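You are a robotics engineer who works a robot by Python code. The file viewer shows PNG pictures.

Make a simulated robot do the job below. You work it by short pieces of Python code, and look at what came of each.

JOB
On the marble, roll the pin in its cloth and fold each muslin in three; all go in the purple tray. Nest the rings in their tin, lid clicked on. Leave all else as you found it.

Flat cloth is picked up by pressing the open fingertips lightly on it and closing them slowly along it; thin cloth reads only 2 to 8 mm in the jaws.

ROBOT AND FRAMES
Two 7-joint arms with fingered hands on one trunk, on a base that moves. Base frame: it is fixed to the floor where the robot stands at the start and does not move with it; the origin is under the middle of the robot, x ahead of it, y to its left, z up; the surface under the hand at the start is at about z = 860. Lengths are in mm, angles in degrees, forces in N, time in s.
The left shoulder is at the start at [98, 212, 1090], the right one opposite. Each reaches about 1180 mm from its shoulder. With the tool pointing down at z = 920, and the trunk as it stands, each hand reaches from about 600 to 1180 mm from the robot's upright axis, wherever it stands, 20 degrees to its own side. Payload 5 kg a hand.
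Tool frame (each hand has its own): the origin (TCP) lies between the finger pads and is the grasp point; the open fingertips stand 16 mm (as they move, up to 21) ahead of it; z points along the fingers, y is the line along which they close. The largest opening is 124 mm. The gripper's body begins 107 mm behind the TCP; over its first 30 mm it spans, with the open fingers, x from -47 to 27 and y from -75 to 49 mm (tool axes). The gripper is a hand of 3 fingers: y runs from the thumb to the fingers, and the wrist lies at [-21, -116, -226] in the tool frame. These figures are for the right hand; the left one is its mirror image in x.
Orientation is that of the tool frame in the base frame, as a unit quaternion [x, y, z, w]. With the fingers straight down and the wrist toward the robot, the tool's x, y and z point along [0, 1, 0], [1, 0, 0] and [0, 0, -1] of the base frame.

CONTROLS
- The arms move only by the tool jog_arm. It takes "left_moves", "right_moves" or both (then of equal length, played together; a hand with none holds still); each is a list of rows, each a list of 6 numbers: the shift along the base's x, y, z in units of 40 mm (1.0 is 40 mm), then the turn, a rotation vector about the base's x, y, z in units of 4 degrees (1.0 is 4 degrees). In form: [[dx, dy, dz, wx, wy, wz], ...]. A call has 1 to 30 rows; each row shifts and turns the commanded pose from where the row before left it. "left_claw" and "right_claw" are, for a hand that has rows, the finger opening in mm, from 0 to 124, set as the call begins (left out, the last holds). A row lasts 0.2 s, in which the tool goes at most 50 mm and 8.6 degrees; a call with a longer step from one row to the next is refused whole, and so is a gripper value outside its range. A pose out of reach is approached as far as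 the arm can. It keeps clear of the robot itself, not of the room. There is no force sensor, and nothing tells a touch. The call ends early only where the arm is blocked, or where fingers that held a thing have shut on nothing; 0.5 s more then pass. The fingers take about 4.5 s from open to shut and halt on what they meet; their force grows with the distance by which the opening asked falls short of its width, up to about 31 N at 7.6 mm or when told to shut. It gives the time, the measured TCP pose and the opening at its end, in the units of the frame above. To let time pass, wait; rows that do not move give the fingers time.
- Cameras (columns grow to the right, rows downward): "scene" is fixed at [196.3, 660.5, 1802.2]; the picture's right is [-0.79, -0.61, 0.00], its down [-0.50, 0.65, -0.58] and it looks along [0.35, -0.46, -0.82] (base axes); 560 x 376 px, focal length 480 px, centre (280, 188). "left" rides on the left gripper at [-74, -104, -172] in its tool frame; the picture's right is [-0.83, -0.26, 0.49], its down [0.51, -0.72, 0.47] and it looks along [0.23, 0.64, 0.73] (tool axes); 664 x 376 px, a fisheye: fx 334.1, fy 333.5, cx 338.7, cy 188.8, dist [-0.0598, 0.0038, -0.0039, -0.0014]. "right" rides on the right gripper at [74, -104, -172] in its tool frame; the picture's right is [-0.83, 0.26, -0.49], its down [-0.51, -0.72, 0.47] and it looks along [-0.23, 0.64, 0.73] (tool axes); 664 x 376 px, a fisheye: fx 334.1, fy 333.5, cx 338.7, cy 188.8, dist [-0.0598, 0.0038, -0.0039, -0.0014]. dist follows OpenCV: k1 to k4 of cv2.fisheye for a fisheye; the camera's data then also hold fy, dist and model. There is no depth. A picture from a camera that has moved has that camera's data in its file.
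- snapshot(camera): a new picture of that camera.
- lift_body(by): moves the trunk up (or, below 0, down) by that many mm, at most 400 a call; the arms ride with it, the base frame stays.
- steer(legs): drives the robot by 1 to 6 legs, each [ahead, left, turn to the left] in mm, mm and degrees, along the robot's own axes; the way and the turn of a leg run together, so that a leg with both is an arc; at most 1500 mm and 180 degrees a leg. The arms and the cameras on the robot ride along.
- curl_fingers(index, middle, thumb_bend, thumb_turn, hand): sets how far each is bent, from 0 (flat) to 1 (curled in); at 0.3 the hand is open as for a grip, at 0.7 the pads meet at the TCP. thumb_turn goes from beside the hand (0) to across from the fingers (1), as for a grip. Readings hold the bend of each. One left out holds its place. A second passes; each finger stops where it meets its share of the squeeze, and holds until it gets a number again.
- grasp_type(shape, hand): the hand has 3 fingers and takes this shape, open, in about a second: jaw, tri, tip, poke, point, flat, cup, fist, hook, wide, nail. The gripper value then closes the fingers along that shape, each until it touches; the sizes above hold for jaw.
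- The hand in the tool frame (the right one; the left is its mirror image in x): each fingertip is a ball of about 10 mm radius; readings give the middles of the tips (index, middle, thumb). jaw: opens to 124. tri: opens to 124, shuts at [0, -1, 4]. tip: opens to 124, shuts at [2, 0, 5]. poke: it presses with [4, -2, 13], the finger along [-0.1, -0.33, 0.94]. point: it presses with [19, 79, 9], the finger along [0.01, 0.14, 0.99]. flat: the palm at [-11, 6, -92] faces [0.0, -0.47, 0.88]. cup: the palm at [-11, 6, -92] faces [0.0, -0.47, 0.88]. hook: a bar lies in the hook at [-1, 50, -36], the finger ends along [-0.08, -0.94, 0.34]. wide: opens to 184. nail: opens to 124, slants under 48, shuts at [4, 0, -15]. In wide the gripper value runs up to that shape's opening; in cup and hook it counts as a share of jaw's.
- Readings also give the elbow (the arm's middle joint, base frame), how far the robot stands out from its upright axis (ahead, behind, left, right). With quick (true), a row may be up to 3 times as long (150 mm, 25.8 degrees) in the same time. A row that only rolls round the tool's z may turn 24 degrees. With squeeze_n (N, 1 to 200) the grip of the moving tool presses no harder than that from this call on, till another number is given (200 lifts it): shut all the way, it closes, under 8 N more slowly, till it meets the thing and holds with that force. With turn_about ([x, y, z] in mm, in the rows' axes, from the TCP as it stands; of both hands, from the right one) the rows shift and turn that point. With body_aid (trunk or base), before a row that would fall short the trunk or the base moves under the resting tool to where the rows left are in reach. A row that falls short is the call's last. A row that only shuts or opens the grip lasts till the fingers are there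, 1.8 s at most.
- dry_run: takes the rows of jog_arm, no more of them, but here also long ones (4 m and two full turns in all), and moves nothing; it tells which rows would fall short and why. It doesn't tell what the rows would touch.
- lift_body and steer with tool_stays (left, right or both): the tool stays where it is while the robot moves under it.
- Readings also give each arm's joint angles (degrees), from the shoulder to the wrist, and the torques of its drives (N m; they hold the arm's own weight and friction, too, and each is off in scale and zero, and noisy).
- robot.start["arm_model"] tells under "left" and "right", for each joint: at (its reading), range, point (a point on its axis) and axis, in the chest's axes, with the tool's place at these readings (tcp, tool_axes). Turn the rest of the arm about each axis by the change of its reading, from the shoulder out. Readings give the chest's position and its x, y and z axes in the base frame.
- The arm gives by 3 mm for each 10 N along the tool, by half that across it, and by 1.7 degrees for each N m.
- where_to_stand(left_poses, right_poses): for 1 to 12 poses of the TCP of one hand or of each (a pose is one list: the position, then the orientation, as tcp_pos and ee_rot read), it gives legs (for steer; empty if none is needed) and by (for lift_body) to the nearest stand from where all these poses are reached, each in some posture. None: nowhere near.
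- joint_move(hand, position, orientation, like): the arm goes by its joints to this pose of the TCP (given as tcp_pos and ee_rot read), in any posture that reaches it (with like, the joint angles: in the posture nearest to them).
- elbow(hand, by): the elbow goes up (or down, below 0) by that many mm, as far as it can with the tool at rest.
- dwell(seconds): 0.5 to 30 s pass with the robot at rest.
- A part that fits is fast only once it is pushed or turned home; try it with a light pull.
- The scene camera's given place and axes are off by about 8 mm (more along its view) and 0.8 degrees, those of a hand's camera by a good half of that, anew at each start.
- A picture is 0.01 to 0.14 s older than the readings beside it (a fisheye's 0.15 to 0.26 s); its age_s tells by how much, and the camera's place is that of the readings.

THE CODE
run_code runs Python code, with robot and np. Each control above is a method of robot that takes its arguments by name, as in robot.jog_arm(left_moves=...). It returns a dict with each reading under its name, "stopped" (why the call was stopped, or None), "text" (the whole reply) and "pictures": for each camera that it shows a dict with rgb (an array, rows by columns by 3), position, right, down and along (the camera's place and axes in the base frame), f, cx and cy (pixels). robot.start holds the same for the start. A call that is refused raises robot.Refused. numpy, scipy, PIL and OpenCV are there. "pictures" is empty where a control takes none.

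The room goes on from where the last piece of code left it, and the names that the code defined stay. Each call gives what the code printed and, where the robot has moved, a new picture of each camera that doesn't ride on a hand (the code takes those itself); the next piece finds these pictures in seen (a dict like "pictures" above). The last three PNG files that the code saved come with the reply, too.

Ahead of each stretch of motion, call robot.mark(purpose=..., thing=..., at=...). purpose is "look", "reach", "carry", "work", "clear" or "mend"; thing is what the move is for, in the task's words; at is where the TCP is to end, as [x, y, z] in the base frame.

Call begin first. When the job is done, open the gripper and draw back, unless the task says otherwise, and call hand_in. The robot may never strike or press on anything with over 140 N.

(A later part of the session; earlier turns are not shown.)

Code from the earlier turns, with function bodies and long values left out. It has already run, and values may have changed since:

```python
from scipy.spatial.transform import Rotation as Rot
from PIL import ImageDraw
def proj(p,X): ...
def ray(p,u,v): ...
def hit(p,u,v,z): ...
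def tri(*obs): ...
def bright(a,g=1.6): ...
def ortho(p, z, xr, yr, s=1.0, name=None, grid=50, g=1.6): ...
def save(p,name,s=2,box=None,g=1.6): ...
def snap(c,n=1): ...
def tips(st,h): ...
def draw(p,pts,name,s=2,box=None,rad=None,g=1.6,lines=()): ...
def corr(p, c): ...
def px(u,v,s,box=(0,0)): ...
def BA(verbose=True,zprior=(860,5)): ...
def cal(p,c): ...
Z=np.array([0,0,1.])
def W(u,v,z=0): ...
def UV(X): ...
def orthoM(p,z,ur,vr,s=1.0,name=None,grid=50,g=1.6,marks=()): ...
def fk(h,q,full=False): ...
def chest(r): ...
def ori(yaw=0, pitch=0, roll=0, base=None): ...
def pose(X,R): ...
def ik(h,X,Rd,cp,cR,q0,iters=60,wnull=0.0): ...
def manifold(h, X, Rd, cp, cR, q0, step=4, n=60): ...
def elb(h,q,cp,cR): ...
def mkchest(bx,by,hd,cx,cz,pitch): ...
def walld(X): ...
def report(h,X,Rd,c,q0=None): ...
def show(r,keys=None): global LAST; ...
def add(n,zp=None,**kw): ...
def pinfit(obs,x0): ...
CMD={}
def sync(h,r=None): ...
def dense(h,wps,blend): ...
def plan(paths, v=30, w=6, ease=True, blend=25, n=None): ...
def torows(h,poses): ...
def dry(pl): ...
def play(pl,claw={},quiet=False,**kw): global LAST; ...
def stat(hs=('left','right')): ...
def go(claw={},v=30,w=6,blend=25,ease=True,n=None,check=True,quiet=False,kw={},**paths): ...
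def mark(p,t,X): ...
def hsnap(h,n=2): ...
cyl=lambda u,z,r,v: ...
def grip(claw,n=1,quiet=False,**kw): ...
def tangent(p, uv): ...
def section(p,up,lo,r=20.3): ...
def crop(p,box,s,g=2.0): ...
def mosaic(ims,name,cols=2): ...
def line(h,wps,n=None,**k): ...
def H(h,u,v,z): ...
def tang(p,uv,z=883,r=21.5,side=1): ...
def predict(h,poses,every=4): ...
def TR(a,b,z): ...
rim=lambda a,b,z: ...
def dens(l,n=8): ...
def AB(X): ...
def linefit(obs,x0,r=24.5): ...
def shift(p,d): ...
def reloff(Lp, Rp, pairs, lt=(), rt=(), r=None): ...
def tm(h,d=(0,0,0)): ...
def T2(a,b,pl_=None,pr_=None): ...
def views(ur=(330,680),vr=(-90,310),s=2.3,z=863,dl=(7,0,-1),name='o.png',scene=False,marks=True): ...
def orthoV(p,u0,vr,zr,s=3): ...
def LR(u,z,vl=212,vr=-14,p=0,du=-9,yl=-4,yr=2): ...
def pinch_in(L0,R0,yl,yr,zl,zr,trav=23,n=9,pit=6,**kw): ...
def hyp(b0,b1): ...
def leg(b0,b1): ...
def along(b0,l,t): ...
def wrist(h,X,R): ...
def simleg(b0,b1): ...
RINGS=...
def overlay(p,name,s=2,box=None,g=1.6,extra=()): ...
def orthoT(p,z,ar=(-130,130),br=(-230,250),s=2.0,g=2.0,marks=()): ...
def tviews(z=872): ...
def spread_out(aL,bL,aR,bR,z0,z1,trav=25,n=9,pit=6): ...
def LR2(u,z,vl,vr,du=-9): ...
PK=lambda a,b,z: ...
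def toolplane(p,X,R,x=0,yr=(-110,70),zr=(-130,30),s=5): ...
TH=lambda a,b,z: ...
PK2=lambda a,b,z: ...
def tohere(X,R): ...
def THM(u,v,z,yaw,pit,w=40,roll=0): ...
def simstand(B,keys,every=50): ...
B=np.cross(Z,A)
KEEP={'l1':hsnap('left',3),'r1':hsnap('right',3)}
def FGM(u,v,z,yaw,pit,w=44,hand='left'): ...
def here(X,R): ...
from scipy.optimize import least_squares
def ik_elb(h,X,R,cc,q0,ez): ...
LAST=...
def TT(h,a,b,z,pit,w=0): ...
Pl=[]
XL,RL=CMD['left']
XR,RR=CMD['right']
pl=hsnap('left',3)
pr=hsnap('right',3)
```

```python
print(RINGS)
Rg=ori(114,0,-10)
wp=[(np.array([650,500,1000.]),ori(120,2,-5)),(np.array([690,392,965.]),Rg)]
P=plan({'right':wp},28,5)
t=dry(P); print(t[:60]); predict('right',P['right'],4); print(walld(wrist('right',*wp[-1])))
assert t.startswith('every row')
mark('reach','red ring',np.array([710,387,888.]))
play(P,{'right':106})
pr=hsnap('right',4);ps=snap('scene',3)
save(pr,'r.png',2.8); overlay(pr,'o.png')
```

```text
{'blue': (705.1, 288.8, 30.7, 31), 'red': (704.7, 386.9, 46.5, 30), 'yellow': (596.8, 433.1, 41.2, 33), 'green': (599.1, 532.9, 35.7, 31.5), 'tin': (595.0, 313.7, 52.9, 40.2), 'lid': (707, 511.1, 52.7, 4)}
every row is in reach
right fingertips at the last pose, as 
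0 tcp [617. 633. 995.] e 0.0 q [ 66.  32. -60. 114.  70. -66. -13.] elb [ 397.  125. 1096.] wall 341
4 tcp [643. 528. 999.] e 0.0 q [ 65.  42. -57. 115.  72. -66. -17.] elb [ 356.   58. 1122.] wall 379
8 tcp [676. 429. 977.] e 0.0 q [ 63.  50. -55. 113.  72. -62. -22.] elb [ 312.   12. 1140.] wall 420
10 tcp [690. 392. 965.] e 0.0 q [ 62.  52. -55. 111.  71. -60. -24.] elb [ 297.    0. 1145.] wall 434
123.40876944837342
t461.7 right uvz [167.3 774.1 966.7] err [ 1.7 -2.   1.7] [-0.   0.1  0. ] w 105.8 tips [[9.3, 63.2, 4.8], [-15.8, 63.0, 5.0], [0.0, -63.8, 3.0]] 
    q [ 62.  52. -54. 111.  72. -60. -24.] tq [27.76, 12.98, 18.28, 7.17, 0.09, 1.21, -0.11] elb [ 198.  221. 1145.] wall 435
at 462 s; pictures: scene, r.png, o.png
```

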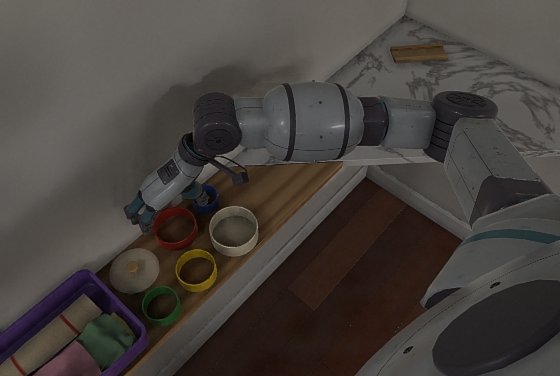

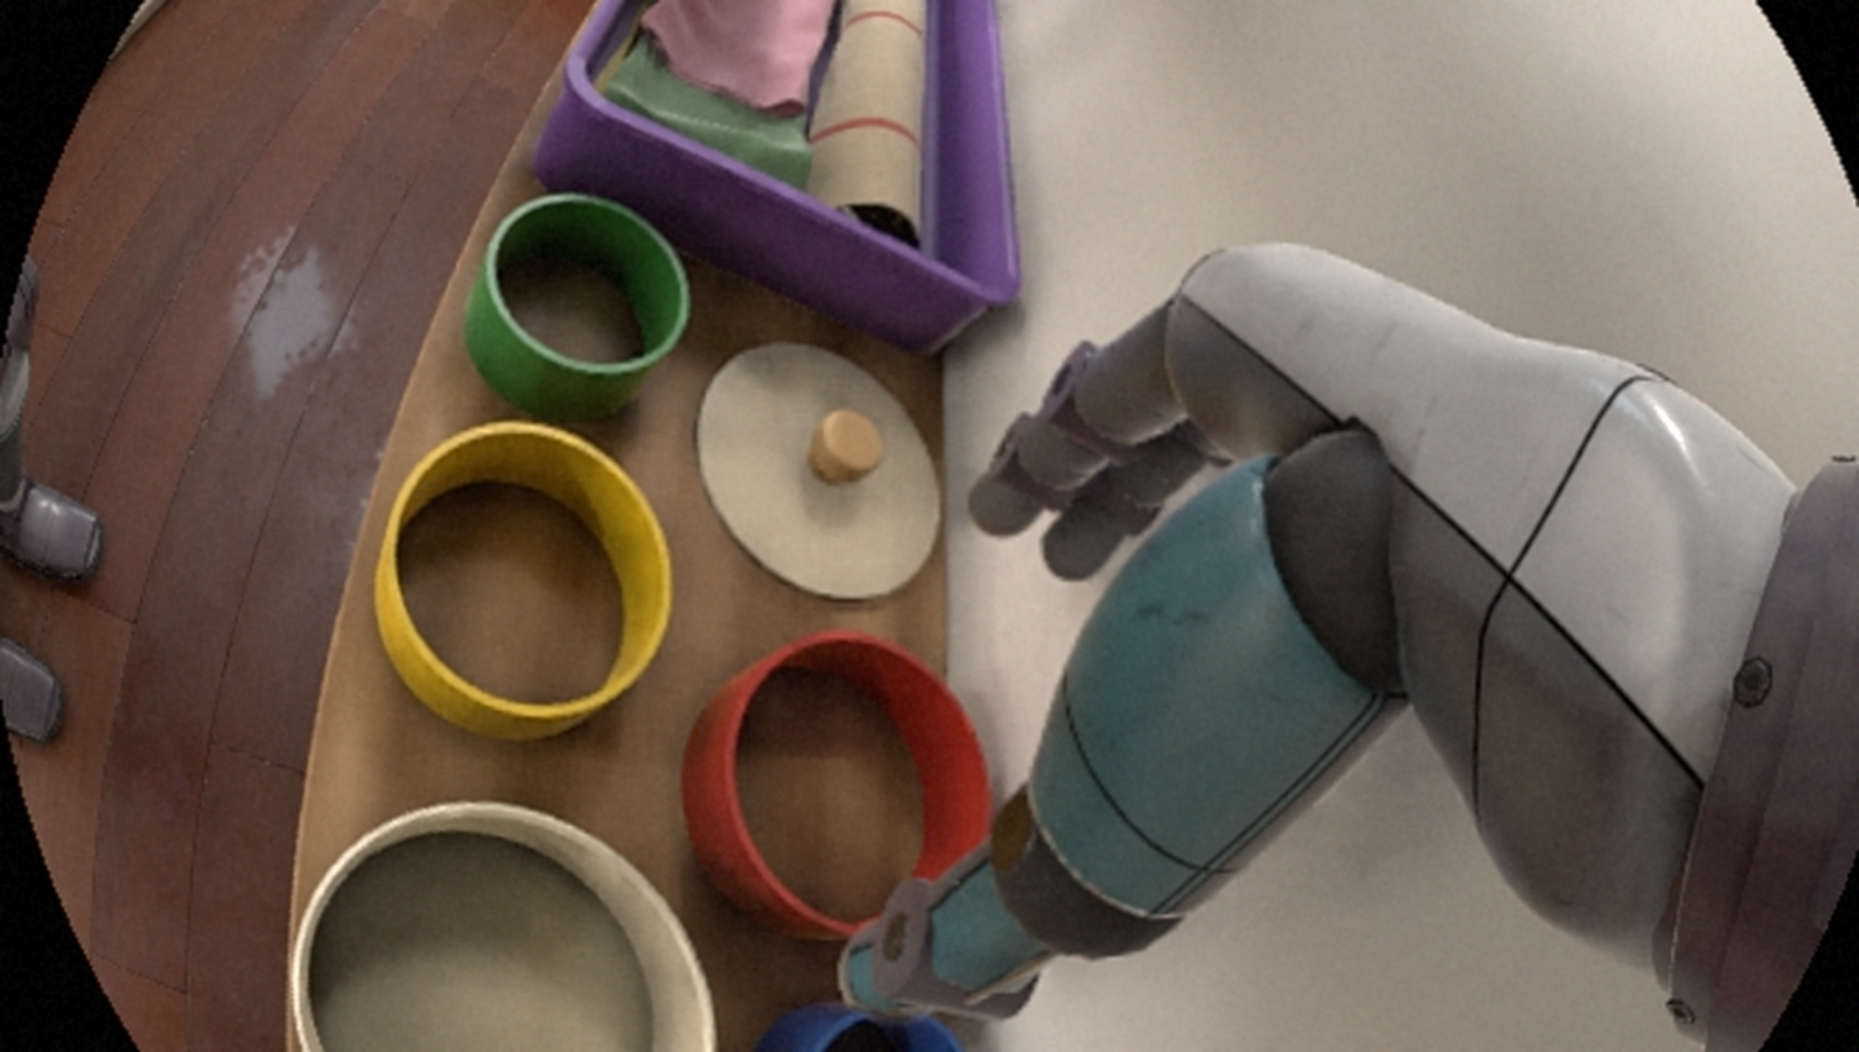

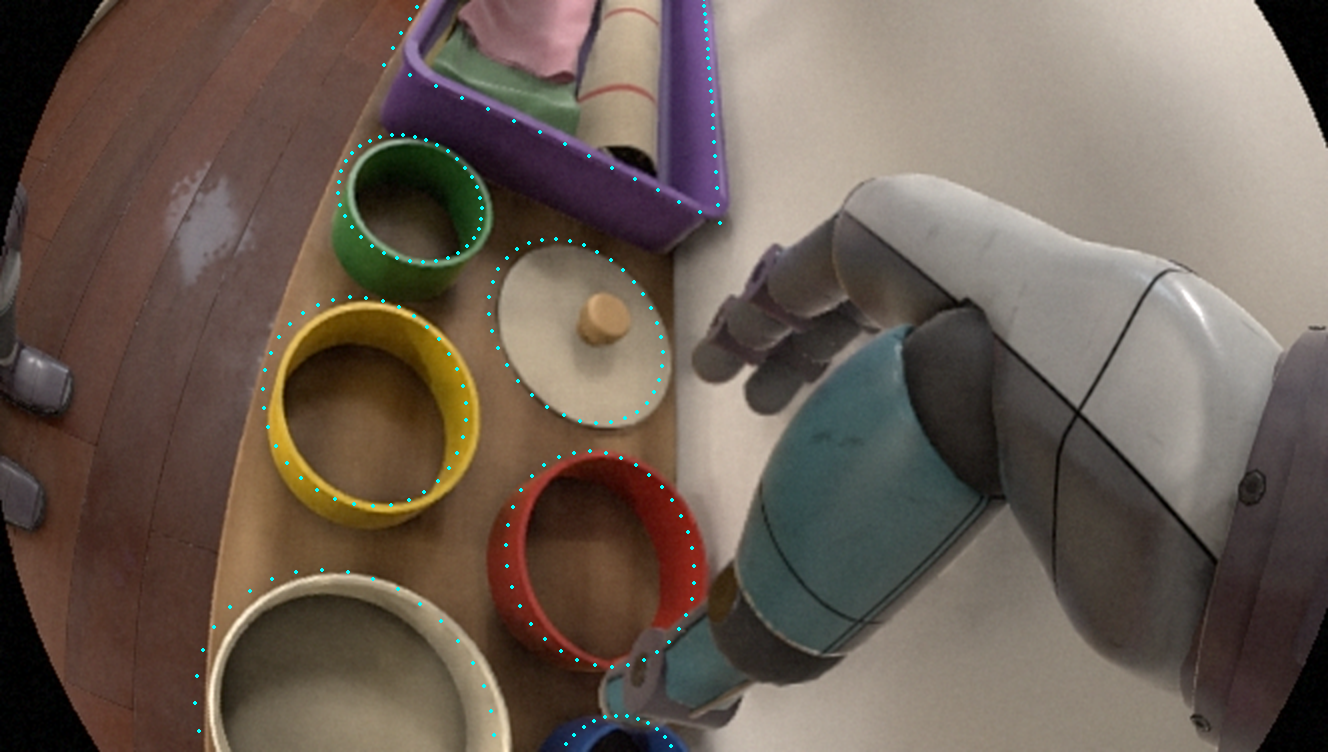

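```python
KEEP['r2']=pr
mosaic([ortho(pr,861,(530,790),(250,590),2.8,g=2),ortho(pr,892,(530,790),(250,590),2.8,g=2)],'o.png',2)
save(pr,'r.png',8,(235,110,365,225),1.6)
```

```text
at 462 s; pictures: o.png, r.png
```

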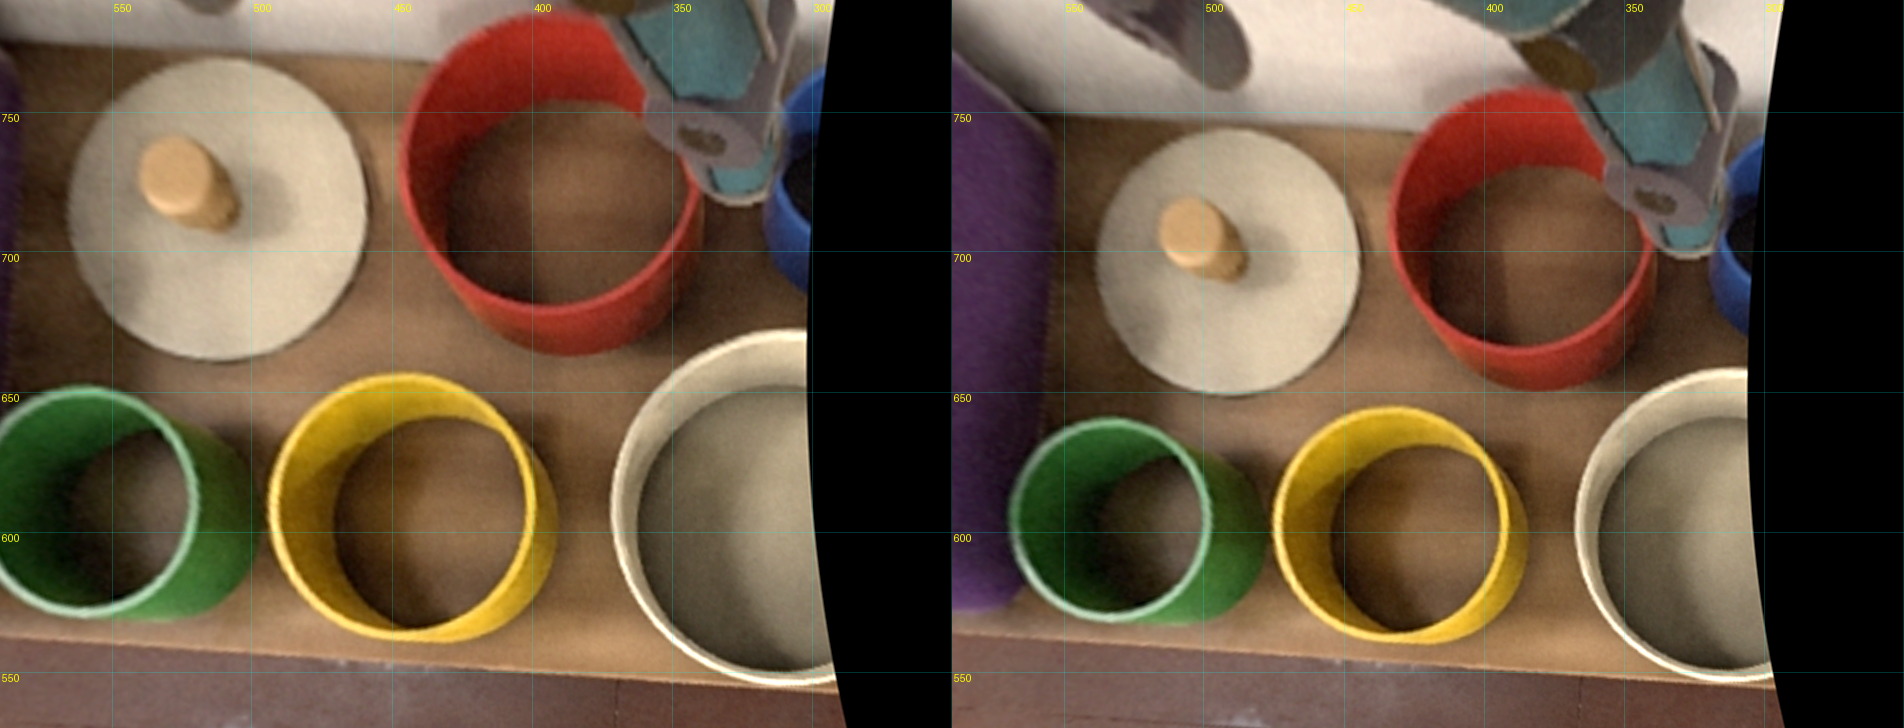

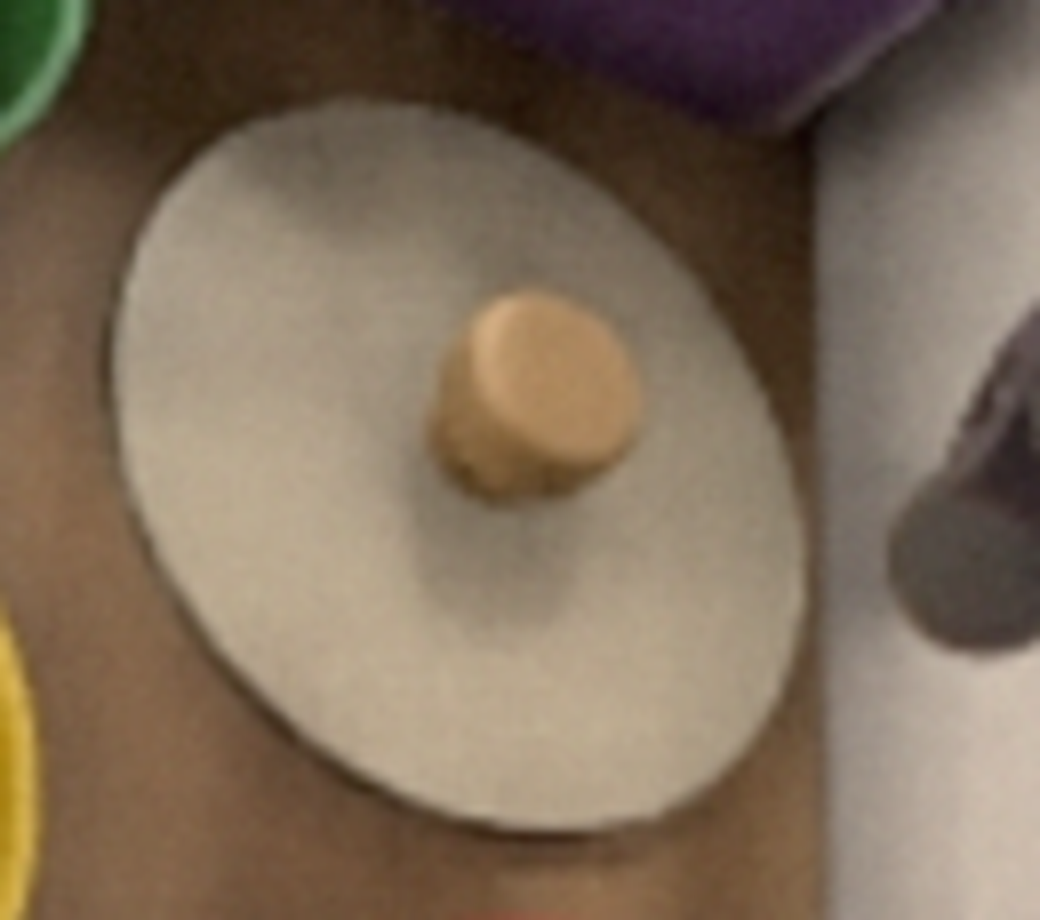

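```python
from scipy.ndimage import map_coordinates, gaussian_filter1d
def samp(p,X):
    uv=proj(p,X); im=p['rgb'].astype(float)
    v=np.stack([map_coordinates(im[...,k],[uv[...,1],uv[...,0]],order=1,mode='nearest') for k in range(3)],-1)
    ok=(uv[...,0]>1)&(uv[...,0]<im.shape[1]-2)&(uv[...,1]>1)&(uv[...,1]<im.shape[0]-2)
    return v,ok
def fitc(p,z,c0,R0,arcs=((0,360),),win=3.0,fixR=False,feat=None,sgn=0,nrm=(0,0),it=3,verbose=True):
    c=np.array(c0,float); R=R0
    an=np.radians(np.concatenate([np.arange(a,b,3.) for a,b in arcs])); D=np.stack([np.cos(an),np.sin(an)],1)
    for k in range(it):
        w=win if k==0 else min(win,1.6)
        rs=np.arange(-w-1,w+1.01,0.1)
        XY=c+D[:,None,:]*(R+rs)[None,:,None]
        X=np.concatenate([XY,(z+(XY-c)@np.array(nrm,float))[...,None]],-1)
        v,ok=samp(p,X); v=np.sqrt(v+1)
        if feat is None: g=np.linalg.norm(gaussian_filter1d(v,4,axis=1,order=1),axis=-1)
        else:
            g=gaussian_filter1d(v@np.array(feat,float),4,axis=1,order=1); g=g*sgn if sgn else abs(g)
        g[:,:10]=0; g[:,-10:]=0
        j=g.argmax(1); good=ok.all(1)&(j>10)&(j<len(rs)-11)
        pts=(c+D*(R+rs[j])[:,None])[good]
        f=lambda q: np.linalg.norm(pts-q[:2],axis=1)-(R0 if fixR else q[2])
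        s=least_squares(f,np.r_[c,R][:2 if fixR else 3],loss='cauchy',f_scale=0.3)
        c=s.x[:2]; R=R0 if fixR else s.x[2]
    if verbose: print('z %.1f c %s R %.2f n %d mad %.2f'%(z,c.round(2),R,len(pts),np.median(abs(s.fun))))
    return c,R
def circ(c,R,z,st=6): return [[c[0]+R*np.cos(a),c[1]+R*np.sin(a),z] for a in np.radians(np.arange(0,360,st))]
def show(p,circs,box,s,g=1.8):
    im=crop(p,box,s,g); d=ImageDraw.Draw(im)
    for k,C in enumerate(circs):
        for u in (proj(p,np.array(C,float))+0.5-np.array(box[:2]))*s: d.ellipse([u[0]-1.3,u[1]-1.3,u[0]+1.3,u[1]+1.3],fill=[(0,255,255),(255,0,255),(255,255,255),(0,0,0)][k%4])
    return im
RED=(1,-1,0); YEL=(0.5,0.5,-1); GRN=(-1,1,0); BLU=(-1,0,1); LUM=(1,1,1)
print('red top outer, bottom outer, bottom inner')
for z in (891,893): fitc(pr,z,(711,386.5),47.3,((-20,120),),feat=RED,sgn=-1); fitc(pr,z,(711,386.5),44.8,((130,260),),feat=RED,sgn=1)
fitc(pr,861.5,(710,386),46.7,((130,260),),feat=RED,sgn=-1); fitc(pr,861.5,(710,386),44.3,((-20,100),),feat=RED,sgn=1)
print('yellow')
for z in (892,894): fitc(pr,z,(602.5,433),42,((-50,170),),feat=YEL,sgn=-1); fitc(pr,z,(602.5,433),39.3,((200,290),),feat=YEL,sgn=1)
fitc(pr,861.5,(602,433),41.3,((200,300),),feat=YEL,sgn=-1); fitc(pr,861.5,(602,433),39,((-30,160),),feat=YEL,sgn=1)
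print('green'); fitc(pr,893,(604.5,533),36.3,((-20,170),),feat=LUM,sgn=-1)
print('tin'); 
for z in (900,902,904): fitc(pr,z,(601,313),53,((-10,185),),win=4,feat=LUM,sgn=-1)
print('lid')
for z in (863,866): fitc(pr,z,(714,510),52.7,((0,360),),win=4,feat=(0,1,1),sgn=-1)
```

```text
red top outer, bottom outer, bottom inner
z 891.0 c [710.63 386.69] R 48.23 n 45 mad 0.20
z 891.0 c [711.39 386.88] R 43.89 n 44 mad 0.21
z 893.0 c [709.26 386.2 ] R 47.86 n 45 mad 0.26
z 893.0 c [710.06 386.41] R 43.50 n 44 mad 0.20
z 861.5 c [710.45 386.09] R 47.49 n 42 mad 0.23
z 861.5 c [709.06 384.81] R 45.55 n 40 mad 0.33
yellow
z 892.0 c [603.11 434.13] R 42.79 n 72 mad 0.33
z 892.0 c [602.96 433.09] R 37.95 n 30 mad 0.10
z 894.0 c [602.72 433.36] R 42.37 n 71 mad 0.30
z 894.0 c [602.53 432.22] R 37.59 n 30 mad 0.10
z 861.5 c [599.97 426.07] R 35.28 n 30 mad 0.41
z 861.5 c [601.7  433.96] R 38.80 n 50 mad 0.64
green
z 893.0 c [604.36 532.84] R 36.21 n 64 mad 0.11
tin
z 900.0 c [601.01 312.43] R 54.18 n 63 mad 0.09
z 902.0 c [600.61 312.65] R 53.68 n 63 mad 0.09
z 904.0 c [600.2  312.85] R 53.20 n 63 mad 0.09
lid
z 863.0 c [714.09 511.25] R 53.31 n 120 mad 0.29
z 866.0 c [712.26 509.2 ] R 52.68 n 120 mad 0.29
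at 462 s; pictures: none, as the robot has not moved
```

```python
def err(h='right'): return np.array(LAST[h+'_tcp_pos'])-CMD[h][0]
def gp(c,z,R,xo=2.5):
    x=R[:,0].copy(); x[2]=0; x/=np.linalg.norm(x)
    return np.array([c[0],c[1],z])+xo*x
Rg=ori(117,0.7,-8)
G=gp((710.2,386.3),890.5,Rg); e=err(); print(G,e)
go(right=[(G+[-1,0,35]-e*0.7,Rg),(G+[0,0,20]-e*0.7,Rg)],claw={'right':102},v=[16,9],w=3,blend=8)
print(err(),tips(LAST,'right').round(1))
pr=hsnap('right',4)
c,R=fitc(pr,892,(710.2,386.3),47.6,((20,120),),feat=RED,sgn=-1,fixR=True); fitc(pr,892,(710.2,386.3),44,((130,240),),feat=RED,sgn=1)
fitc(pr,861.5,(710,386),47,((130,240),),feat=RED,sgn=-1)
tp_=tips(LAST,'right'); 
show(pr,[circ((710.2,386.3),47,892),circ((710.2,386.3),47,861.5),circ((711,288),31,893)]+[sum([circ(t[:2],10,888,20) for t in tp_],[])],(160,120,460,376),4).save('r.png')
```

```text
[707.87156531 387.21016037 890.5       ] [-0.4 -2.6  1.7]
t463.4 right uvz [180.8 786.  909.8] err [ 0.9 -1.6  0.5] [0.1 0.2 0. ] w 103.5 tips [[8.2, 61.1, 5.2], [-16.6, 61.3, 5.4], [-0.4, -61.8, 3.9]] 
    q [ 60.  50. -56. 103.  76. -56. -34.] tq [28.26, 13.29, 18.98, 8.59, 0.29, 1.25, 0.06] elb [ 190.  234. 1127.] wall 431
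[-0.65156531 -1.73016037  0.49      ] [[722.7 447.  904.5]
 [745.7 438.3 907.7]
 [686.  329.4 905. ]]
z 892.0 c [708.47 387.2 ] R 47.60 n 32 mad 0.28
z 892.0 c [709.71 387.29] R 43.48 n 37 mad 0.20
z 861.5 c [711.02 386.69] R 48.79 n 37 mad 0.13
at 463 s; pictures: scene, r.png
```

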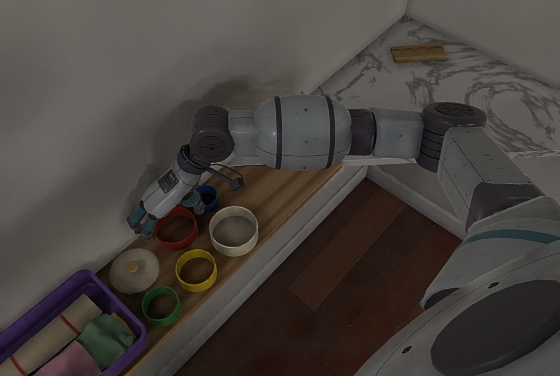

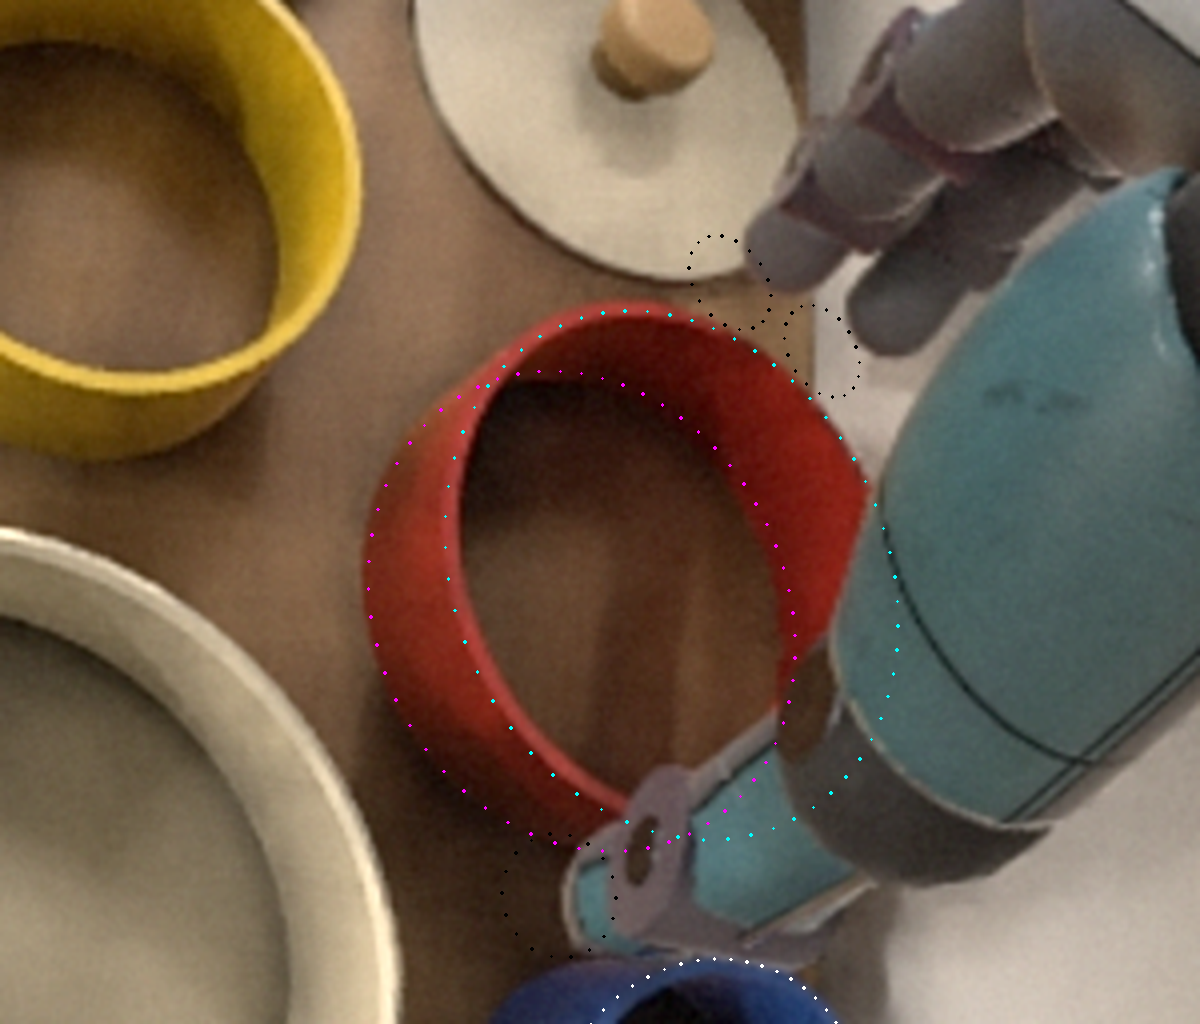

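```python
G=gp((709.6,387.0),890.3,Rg); e=err()
go(right=[(G-e,Rg)],v=8,w=3)
print(tips(LAST,'right').round(1))
grip({'right':80},n=4,squeeze_n=12)
print(tips(LAST,'right').round(1), LAST['right_grip_width'])
pr=hsnap('right',4)
show(pr,[circ((709.6,387),47,892),circ((709.6,387),47,861.5)],(160,120,460,376),4).save('r.png')
fitc(pr,892,(709.6,387),44,((130,240),),feat=RED,sgn=1); fitc(pr,861.5,(709.6,387),47.3,((130,240),),feat=RED,sgn=-1,fixR=True)
```

```text
t464.4 right uvz [180.2 786.1 890.6] err [ 0.8 -1.8  0.8] [0.1 0.2 0. ] w 103.5 tips [[8.2, 61.1, 5.2], [-16.6, 61.3, 5.4], [-0.4, -61.8, 3.9]] 
    q [ 59.  49. -57. 102.  75. -55. -35.] tq [27.9, 13.44, 18.72, 8.41, 0.34, 1.28, 0.01] elb [ 187.  234. 1119.] wall 433
[[722.3 447.5 885.3]
 [745.3 438.8 888.5]
 [685.6 329.9 885.8]]
t466.0 right uvz [180.2 786.  890.9] err [ 0.9 -1.9  1.1] [0.2 0.1 0. ] w 87.9 tips [[7.3, 53.0, 5.5], [-16.0, 51.9, 5.6], [-0.5, -54.3, 4.3]] 
    q [ 59.  49. -57. 102.  75. -55. -35.] tq [28.29, 12.77, 18.25, 8.77, 0.27, 1.1, -0.01] elb [ 187.  234. 1119.] wall 433
[[720.3 439.5 885.3]
 [741.4 430.1 888.4]
 [688.5 336.7 885.8]] 87.9
z 892.0 c [712.16 389.97] R 44.41 n 35 mad 0.20
z 861.5 c [710.51 389.3 ] R 47.30 n 37 mad 0.18
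at 466 s; pictures: scene, r.png
```

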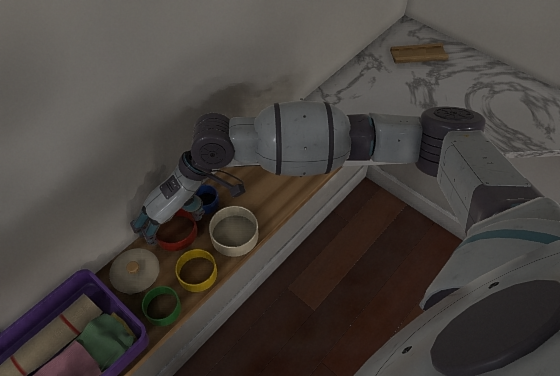

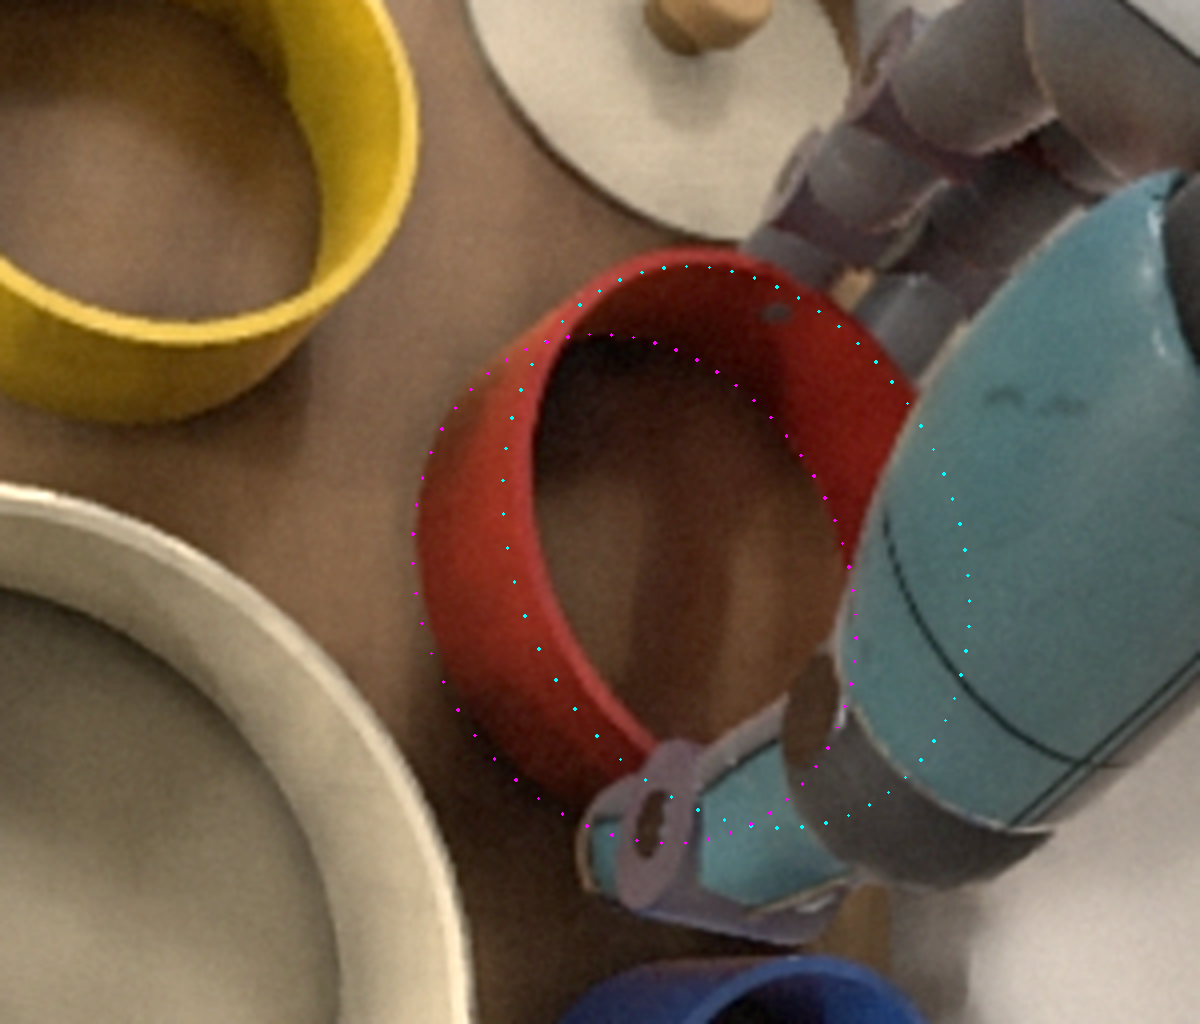

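```python
def toolpt(X,h='right'):
    R=Rot.from_quat(LAST[h+'_ee_rot']).as_matrix(); return R.T@(np.array(X,float)-np.array(LAST[h+'_tcp_pos']))
def worldpt(t,h='right'):
    R=Rot.from_quat(LAST[h+'_ee_rot']).as_matrix(); return R@np.array(t)+np.array(LAST[h+'_tcp_pos'])
hb=toolpt([710.6,389.2,861.5]); print(hb)
TIN=np.array([600.6,312.7]); ZR=902.5
def place(c,zb,R,hb): return np.array([c[0],c[1],zb])-R@hb
X0=CMD['right'][0]; e=err()
T1=place(TIN,ZR+8,Rg,hb)-e
mark('carry','red ring',T1-[0,0,19])
go(right=[(X0+[-3,0,25],Rg),(X0+[-25,-10,58],Rg),(T1+[8,5,8],Rg),(T1,Rg)],v=[10,18,22,8],blend=15)
pr=hsnap('right',4); ps=snap('scene',4)
cb=worldpt(hb); print(cb)
mosaic([show(pr,[circ(cb[:2],47,cb[2]+30.5),circ(cb[:2],47,cb[2]),circ(TIN,53.3,ZR)],(180,140,420,376),4),show(cal(ps,'scene'),[circ(TIN-[6,0],53.3,ZR)],(180,160,290,270),8)],'r.png',2)
```

```text
[ 1.40299355  2.19439171 29.53093724]
t468.9 right uvz [165.1 653.  940.2] err [ 1.7 -2.   1.4] [0.3 0.2 0.1] w 87.6 tips [[7.3, 53.0, 5.5], [-16.0, 51.9, 5.6], [-0.5, -54.3, 4.3]] 
    q [ 53.  67. -53. 118.  82. -51. -35.] tq [19.94, 19.13, 18.05, 6.99, 0.3, 1.28, -0.01] elb [ 178.  102. 1194.] wall 533
[601.11061308 312.15815846 910.80429048]
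at 469 s; pictures: scene, r.png
```

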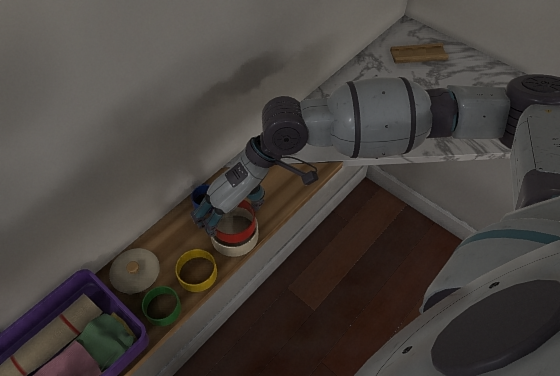

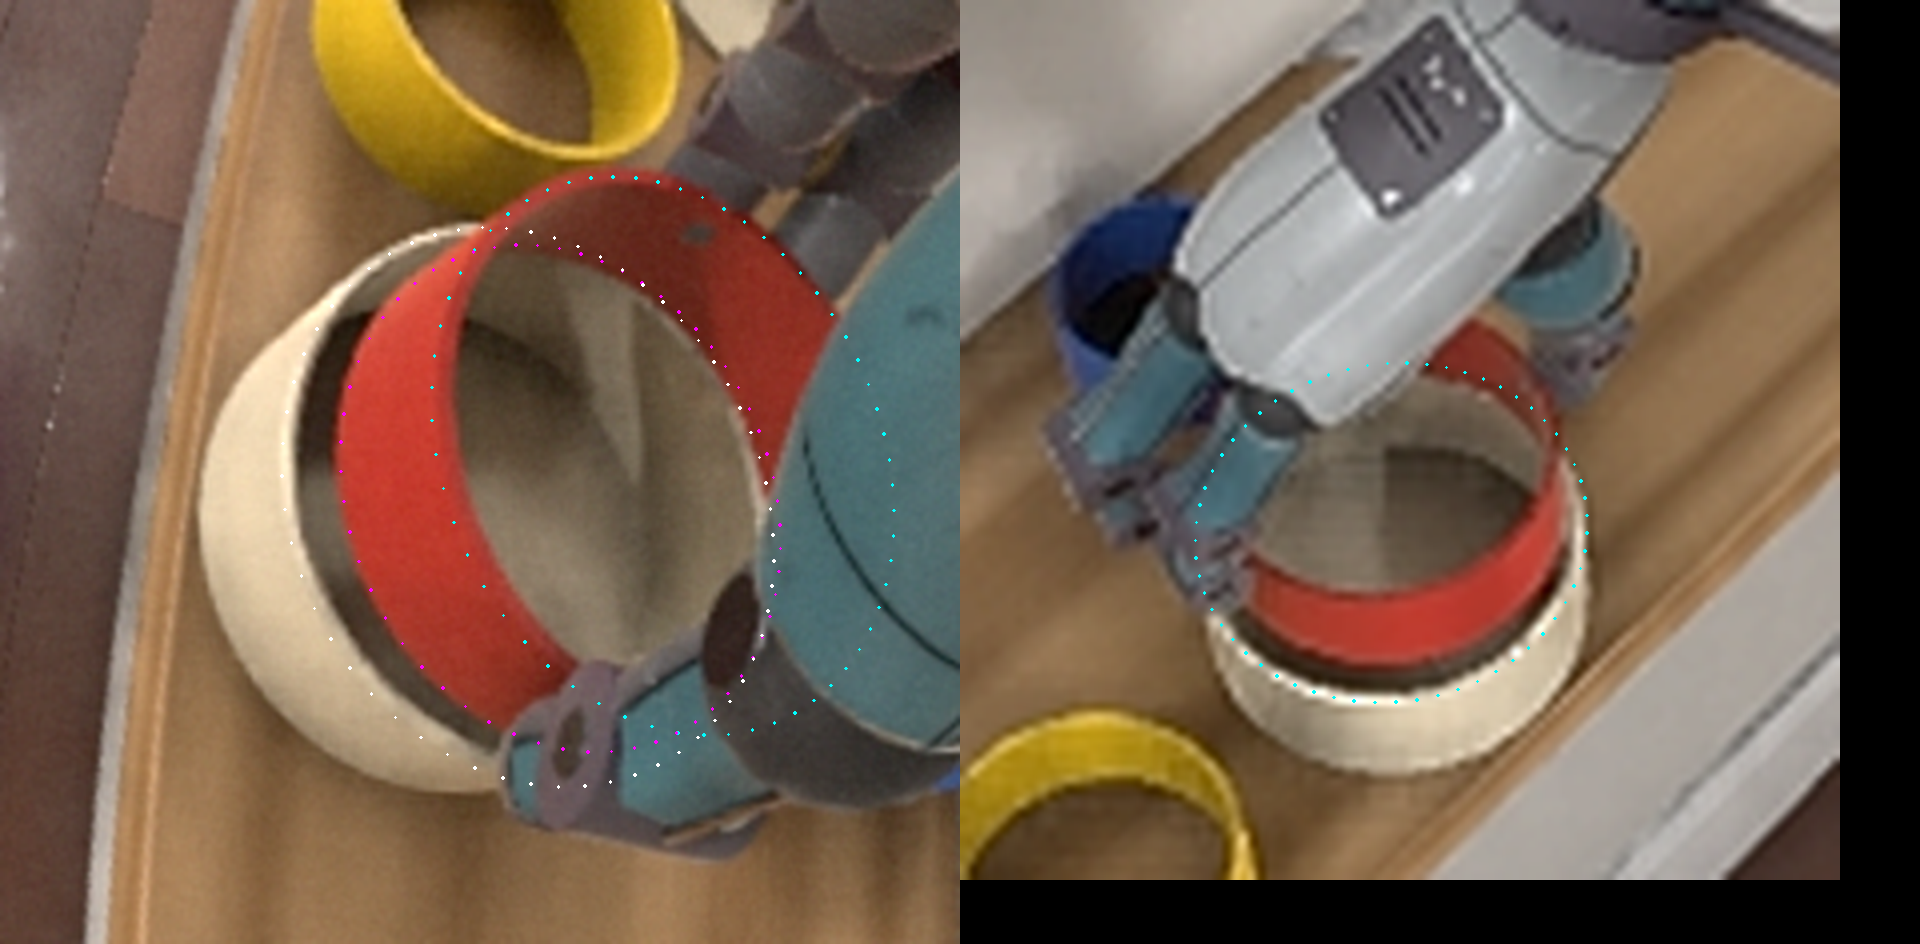

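```python
def edgepts(p,z,c,R,arcs,feat,sgn,win=2.5,nrm=(0,0)):
    c=np.array(c[:2],float); an=np.radians(np.concatenate([np.arange(a,b,3.) for a,b in arcs])); D=np.stack([np.cos(an),np.sin(an)],1)
    rs=np.arange(-win-1,win+1.01,0.1); XY=c+D[:,None,:]*(R+rs)[None,:,None]
    X=np.concatenate([XY,(z+(XY-c)@np.array(nrm,float))[...,None]],-1); v,ok=samp(p,X); v=np.sqrt(v+1)
    g=gaussian_filter1d(v@np.array(feat,float),4,axis=1,order=1)*sgn; g[:,:10]=0; g[:,-10:]=0
    j=g.argmax(1); good=ok.all(1)&(j>10)&(j<len(rs)-11)
    return X[np.arange(len(j)),j][good]
def fitcyl(p,c0,h0,Ro,Ri,spec,free='xyzabh',win=2.5,it=2,verbose=True):
    # spec: list of (top?,outer?,arcs,feat,sgn); c0: centre of the bottom
    o=np.array(p['position'],float); q=np.r_[c0,0,0,h0,Ro,Ri].astype(float); idx=['xyzabhRr'.index(k) for k in free]
    def geo(q):
        n=np.array([q[3],q[4],1.]); n/=np.linalg.norm(n); return n
    for k in range(it):
        n=geo(q); S=[]
        for top,outer,arcs,feat,sgn in spec:
            cc=q[:3]+n*q[5]*top; S.append(edgepts(p,cc[2],cc,q[6] if outer else q[7],arcs,feat,sgn,win if k==0 else 1.5,(-q[3],-q[4])))
        def res(x):
            qq=q.copy(); qq[idx]=x; n=geo(qq); out=[]
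            for (top,outer,*_),P_ in zip(spec,S):
                cc=qq[:3]+n*qq[5]*top; d=P_-o; H=o+d*(((cc-o)@n)/(d@n))[:,None]
                out.append(np.linalg.norm(H-cc,axis=1)-(qq[6] if outer else qq[7]))
            return np.concatenate(out)
        s=least_squares(res,q[idx],loss='cauchy',f_scale=0.3); q[idx]=s.x
    if verbose: print('bottom',q[:3].round(1),'tilt',np.degrees(q[3:5]).round(1),'h %.1f Ro %.1f Ri %.1f'%tuple(q[5:8]),'n',[len(a) for a in S],'mad %.2f'%np.median(abs(s.fun)))
    return q
spR=lambda F:[(1,1,((25,110),),F,-1),(1,0,((130,240),),F,1),(0,1,((125,245),),F,-1),(0,0,((-5,100),),F,1)]
for P_,c_ in ((KEEP['r2'],(710.2,386.3,861.5)),(pr,cb)):
    for fr in ('xyhRr','xyzabh','xyabhRr'):
        q=fitcyl(P_,c_,31.5,47.3,44,spR(RED),fr)
print('tin')
spT=[(1,0,((115,245),),LUM,1),(0,1,((135,250),),LUM,-1),(1,1,((95,135),),(0,0,1),-1)]
for fr in ('xyh','xyzh','xyhRr'): qt=fitcyl(pr,(601,313,861.5),41,53.3,50.6,spT,fr,win=3)
```

```text
bottom [710.7 386.6 861.5] tilt [0. 0.] h 30.5 Ro 47.8 Ri 43.6 n [29, 37, 40, 33] mad 0.25
bottom [709.4 385.9 863.2] tilt [0.7 0.1] h 31.4 Ro 47.3 Ri 44.0 n [29, 37, 39, 35] mad 0.25
bottom [710.7 386.4 861.5] tilt [0.5 0.4] h 30.1 Ro 48.0 Ri 43.9 n [29, 37, 40, 34] mad 0.26
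bottom [601.3 313.2 910.8] tilt [0. 0.] h 29.8 Ro 48.3 Ri 43.7 n [26, 37, 40, 31] mad 0.29
bottom [597.8 310.7 915.8] tilt [1.5 0.7] h 29.8 Ro 47.3 Ri 44.0 n [28, 37, 40, 30] mad 0.24
bottom [601.3 312.6 910.8] tilt [1.4 0.6] h 30.5 Ro 48.6 Ri 45.1 n [28, 37, 40, 30] mad 0.23
tin
bottom [600.  313.7 861.5] tilt [0. 0.] h 41.5 Ro 53.3 Ri 50.6 n [44, 39, 10] mad 0.19
bottom [599.9 313.6 861.9] tilt [0. 0.] h 41.3 Ro 53.3 Ri 50.6 n [44, 39, 10] mad 0.18
bottom [599.7 313.4 861.5] tilt [0. 0.] h 42.9 Ro 52.9 Ri 50.8 n [44, 39, 10] mad 0.14
at 469 s; pictures: none, as the robot has not moved
```

```python
X=CMD['right'][0]; zt=LAST['right_tcp_pos'][2]
T2=X+[-1.3,0.5,919.8-zt]
go(right=[(X+[-1.3,0.5,-4],Rg),(T2,Rg)],v=[4,6],blend=2)
print(tips(LAST,'right').round(1),err())
pr=hsnap('right',2); cb=worldpt(hb); print(cb)
show(pr,[circ(cb[:2],47.3,cb[2]+30.5),circ((599.9,313.6),53.3,903)],(180,140,420,376),4).save('r.png')
```

```text
t470.1 right uvz [164.1 652.8 919.1] err [ 2.  -1.6  0.7] [0.2 0.1 0. ] w 87.3 tips [[7.3, 53.0, 5.5], [-16.0, 51.9, 5.6], [-0.5, -54.3, 4.3]] 
    q [ 51.  67. -54. 117.  81. -50. -35.] tq [20.12, 20.05, 18.49, 7.58, 0.31, 1.3, 0.01] elb [ 175.  102. 1186.] wall 534
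[[610.  363.  913.5]
 [631.1 353.6 916.6]
 [578.2 260.2 914. ]] [ 0.13716533 -2.54964641  0.67992729]
[600.3 312.7 889.7]
at 470 s; pictures: scene, r.png
```

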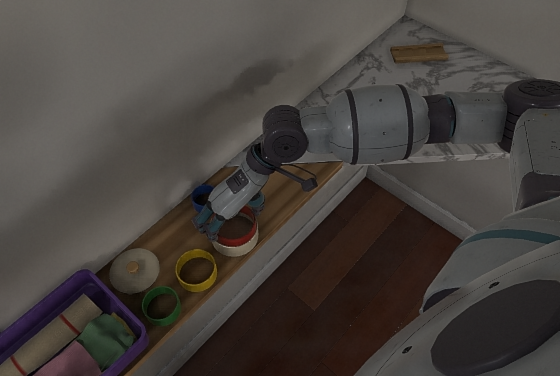

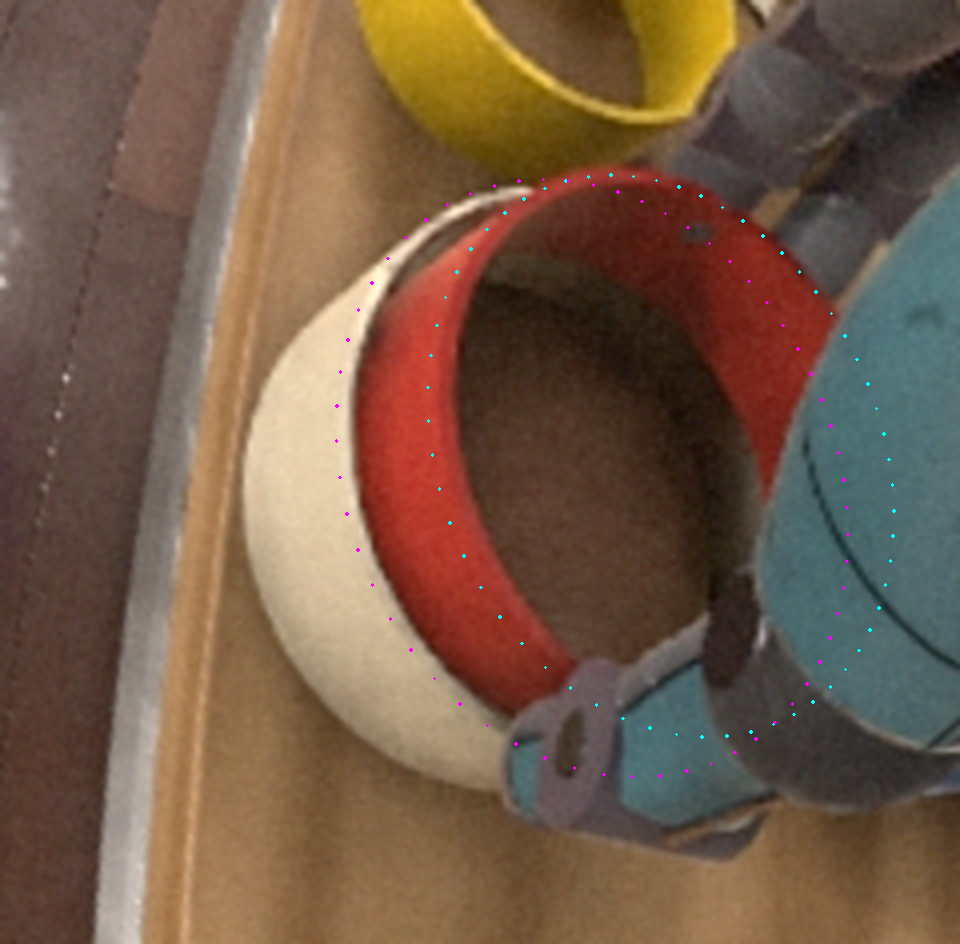

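```python
mark('clear','red ring',CMD['right'][0]+[0,0,15])
grip({'right':97},n=2,quiet=True)
Ry=ori(100,0.7,0); YC=(602.5,433.4)
G=gp(YC,892,Ry); e=err(); X=CMD['right'][0]
mark('reach','yellow ring',G)
go(right=[(X+[0,0,14],Rg),((X+G)/2*[1,1,0]+[0,0,940],ori(108,0.7,-4)),(G+[0,-4,36]-e,Ry),(G+[0,0,22]-e,Ry)],claw={'right':93},v=[8,22,22,8],w=4,blend=12)
pr=hsnap('right',4); ps=snap('scene',4); print(err(),tips(LAST,'right').round(1))
spY=[(1,1,((10,110),),YEL,-1),(1,0,((120,220),),YEL,1),(0,1,((125,215),),YEL,-1),(0,0,((-20,90),),YEL,1)]
q=fitcyl(pr,(*YC,861.5),32.5,42,38.6,spY,'xyhRr'); fitcyl(KEEP['r2'],(*YC,861.5),32.5,42,38.6,[(1,1,((-50,170),),YEL,-1),(1,0,((200,290),),YEL,1),(0,1,((215,290),),YEL,-1),(0,0,((0,150),),YEL,1)],'xyhRr')
tp_=tips(LAST,'right')
mosaic([show(pr,[circ(q[:2],q[6],q[2]+q[5]),circ(q[:2],q[6],q[2]),sum([circ(t[:2],10,888,20) for t in tp_],[])],(180,120,420,376),4),crop(ps,(150,170,290,310),6.5)],'r.png',2)
```

```text
t474.2 right uvz [ 74.4 737.5 914.6] err [ 2.1 -1.9  1.5] [-0.  -0.1  0.1] w 94.2 tips [[8.2, 56.3, 4.9], [-16.3, 55.7, 4.6], [0.5, -57.2, 4.3]] 
    q [ 53.  54. -56. 121.  59. -58.   2.] tq [21.65, 14.36, 17.42, 8.43, 0.02, 1.43, -0.09] elb [ 175.  186. 1117.] wall 476
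[-2.24663518e-03 -2.80080552e+00  1.47992729e+00] [[629.  483.8 910.3]
 [647.8 468.2 910.7]
 [564.7 389.9 909.6]]
bottom [602.2 431.8 861.5] tilt [0. 0.] h 34.5 Ro 42.7 Ri 39.4 n [26, 25, 23, 25] mad 0.54
bottom [603.1 433.9 861.5] tilt [0. 0.] h 30.9 Ro 42.7 Ri 38.7 n [72, 30, 24, 39] mad 0.35
at 474 s; pictures: scene, r.png
```

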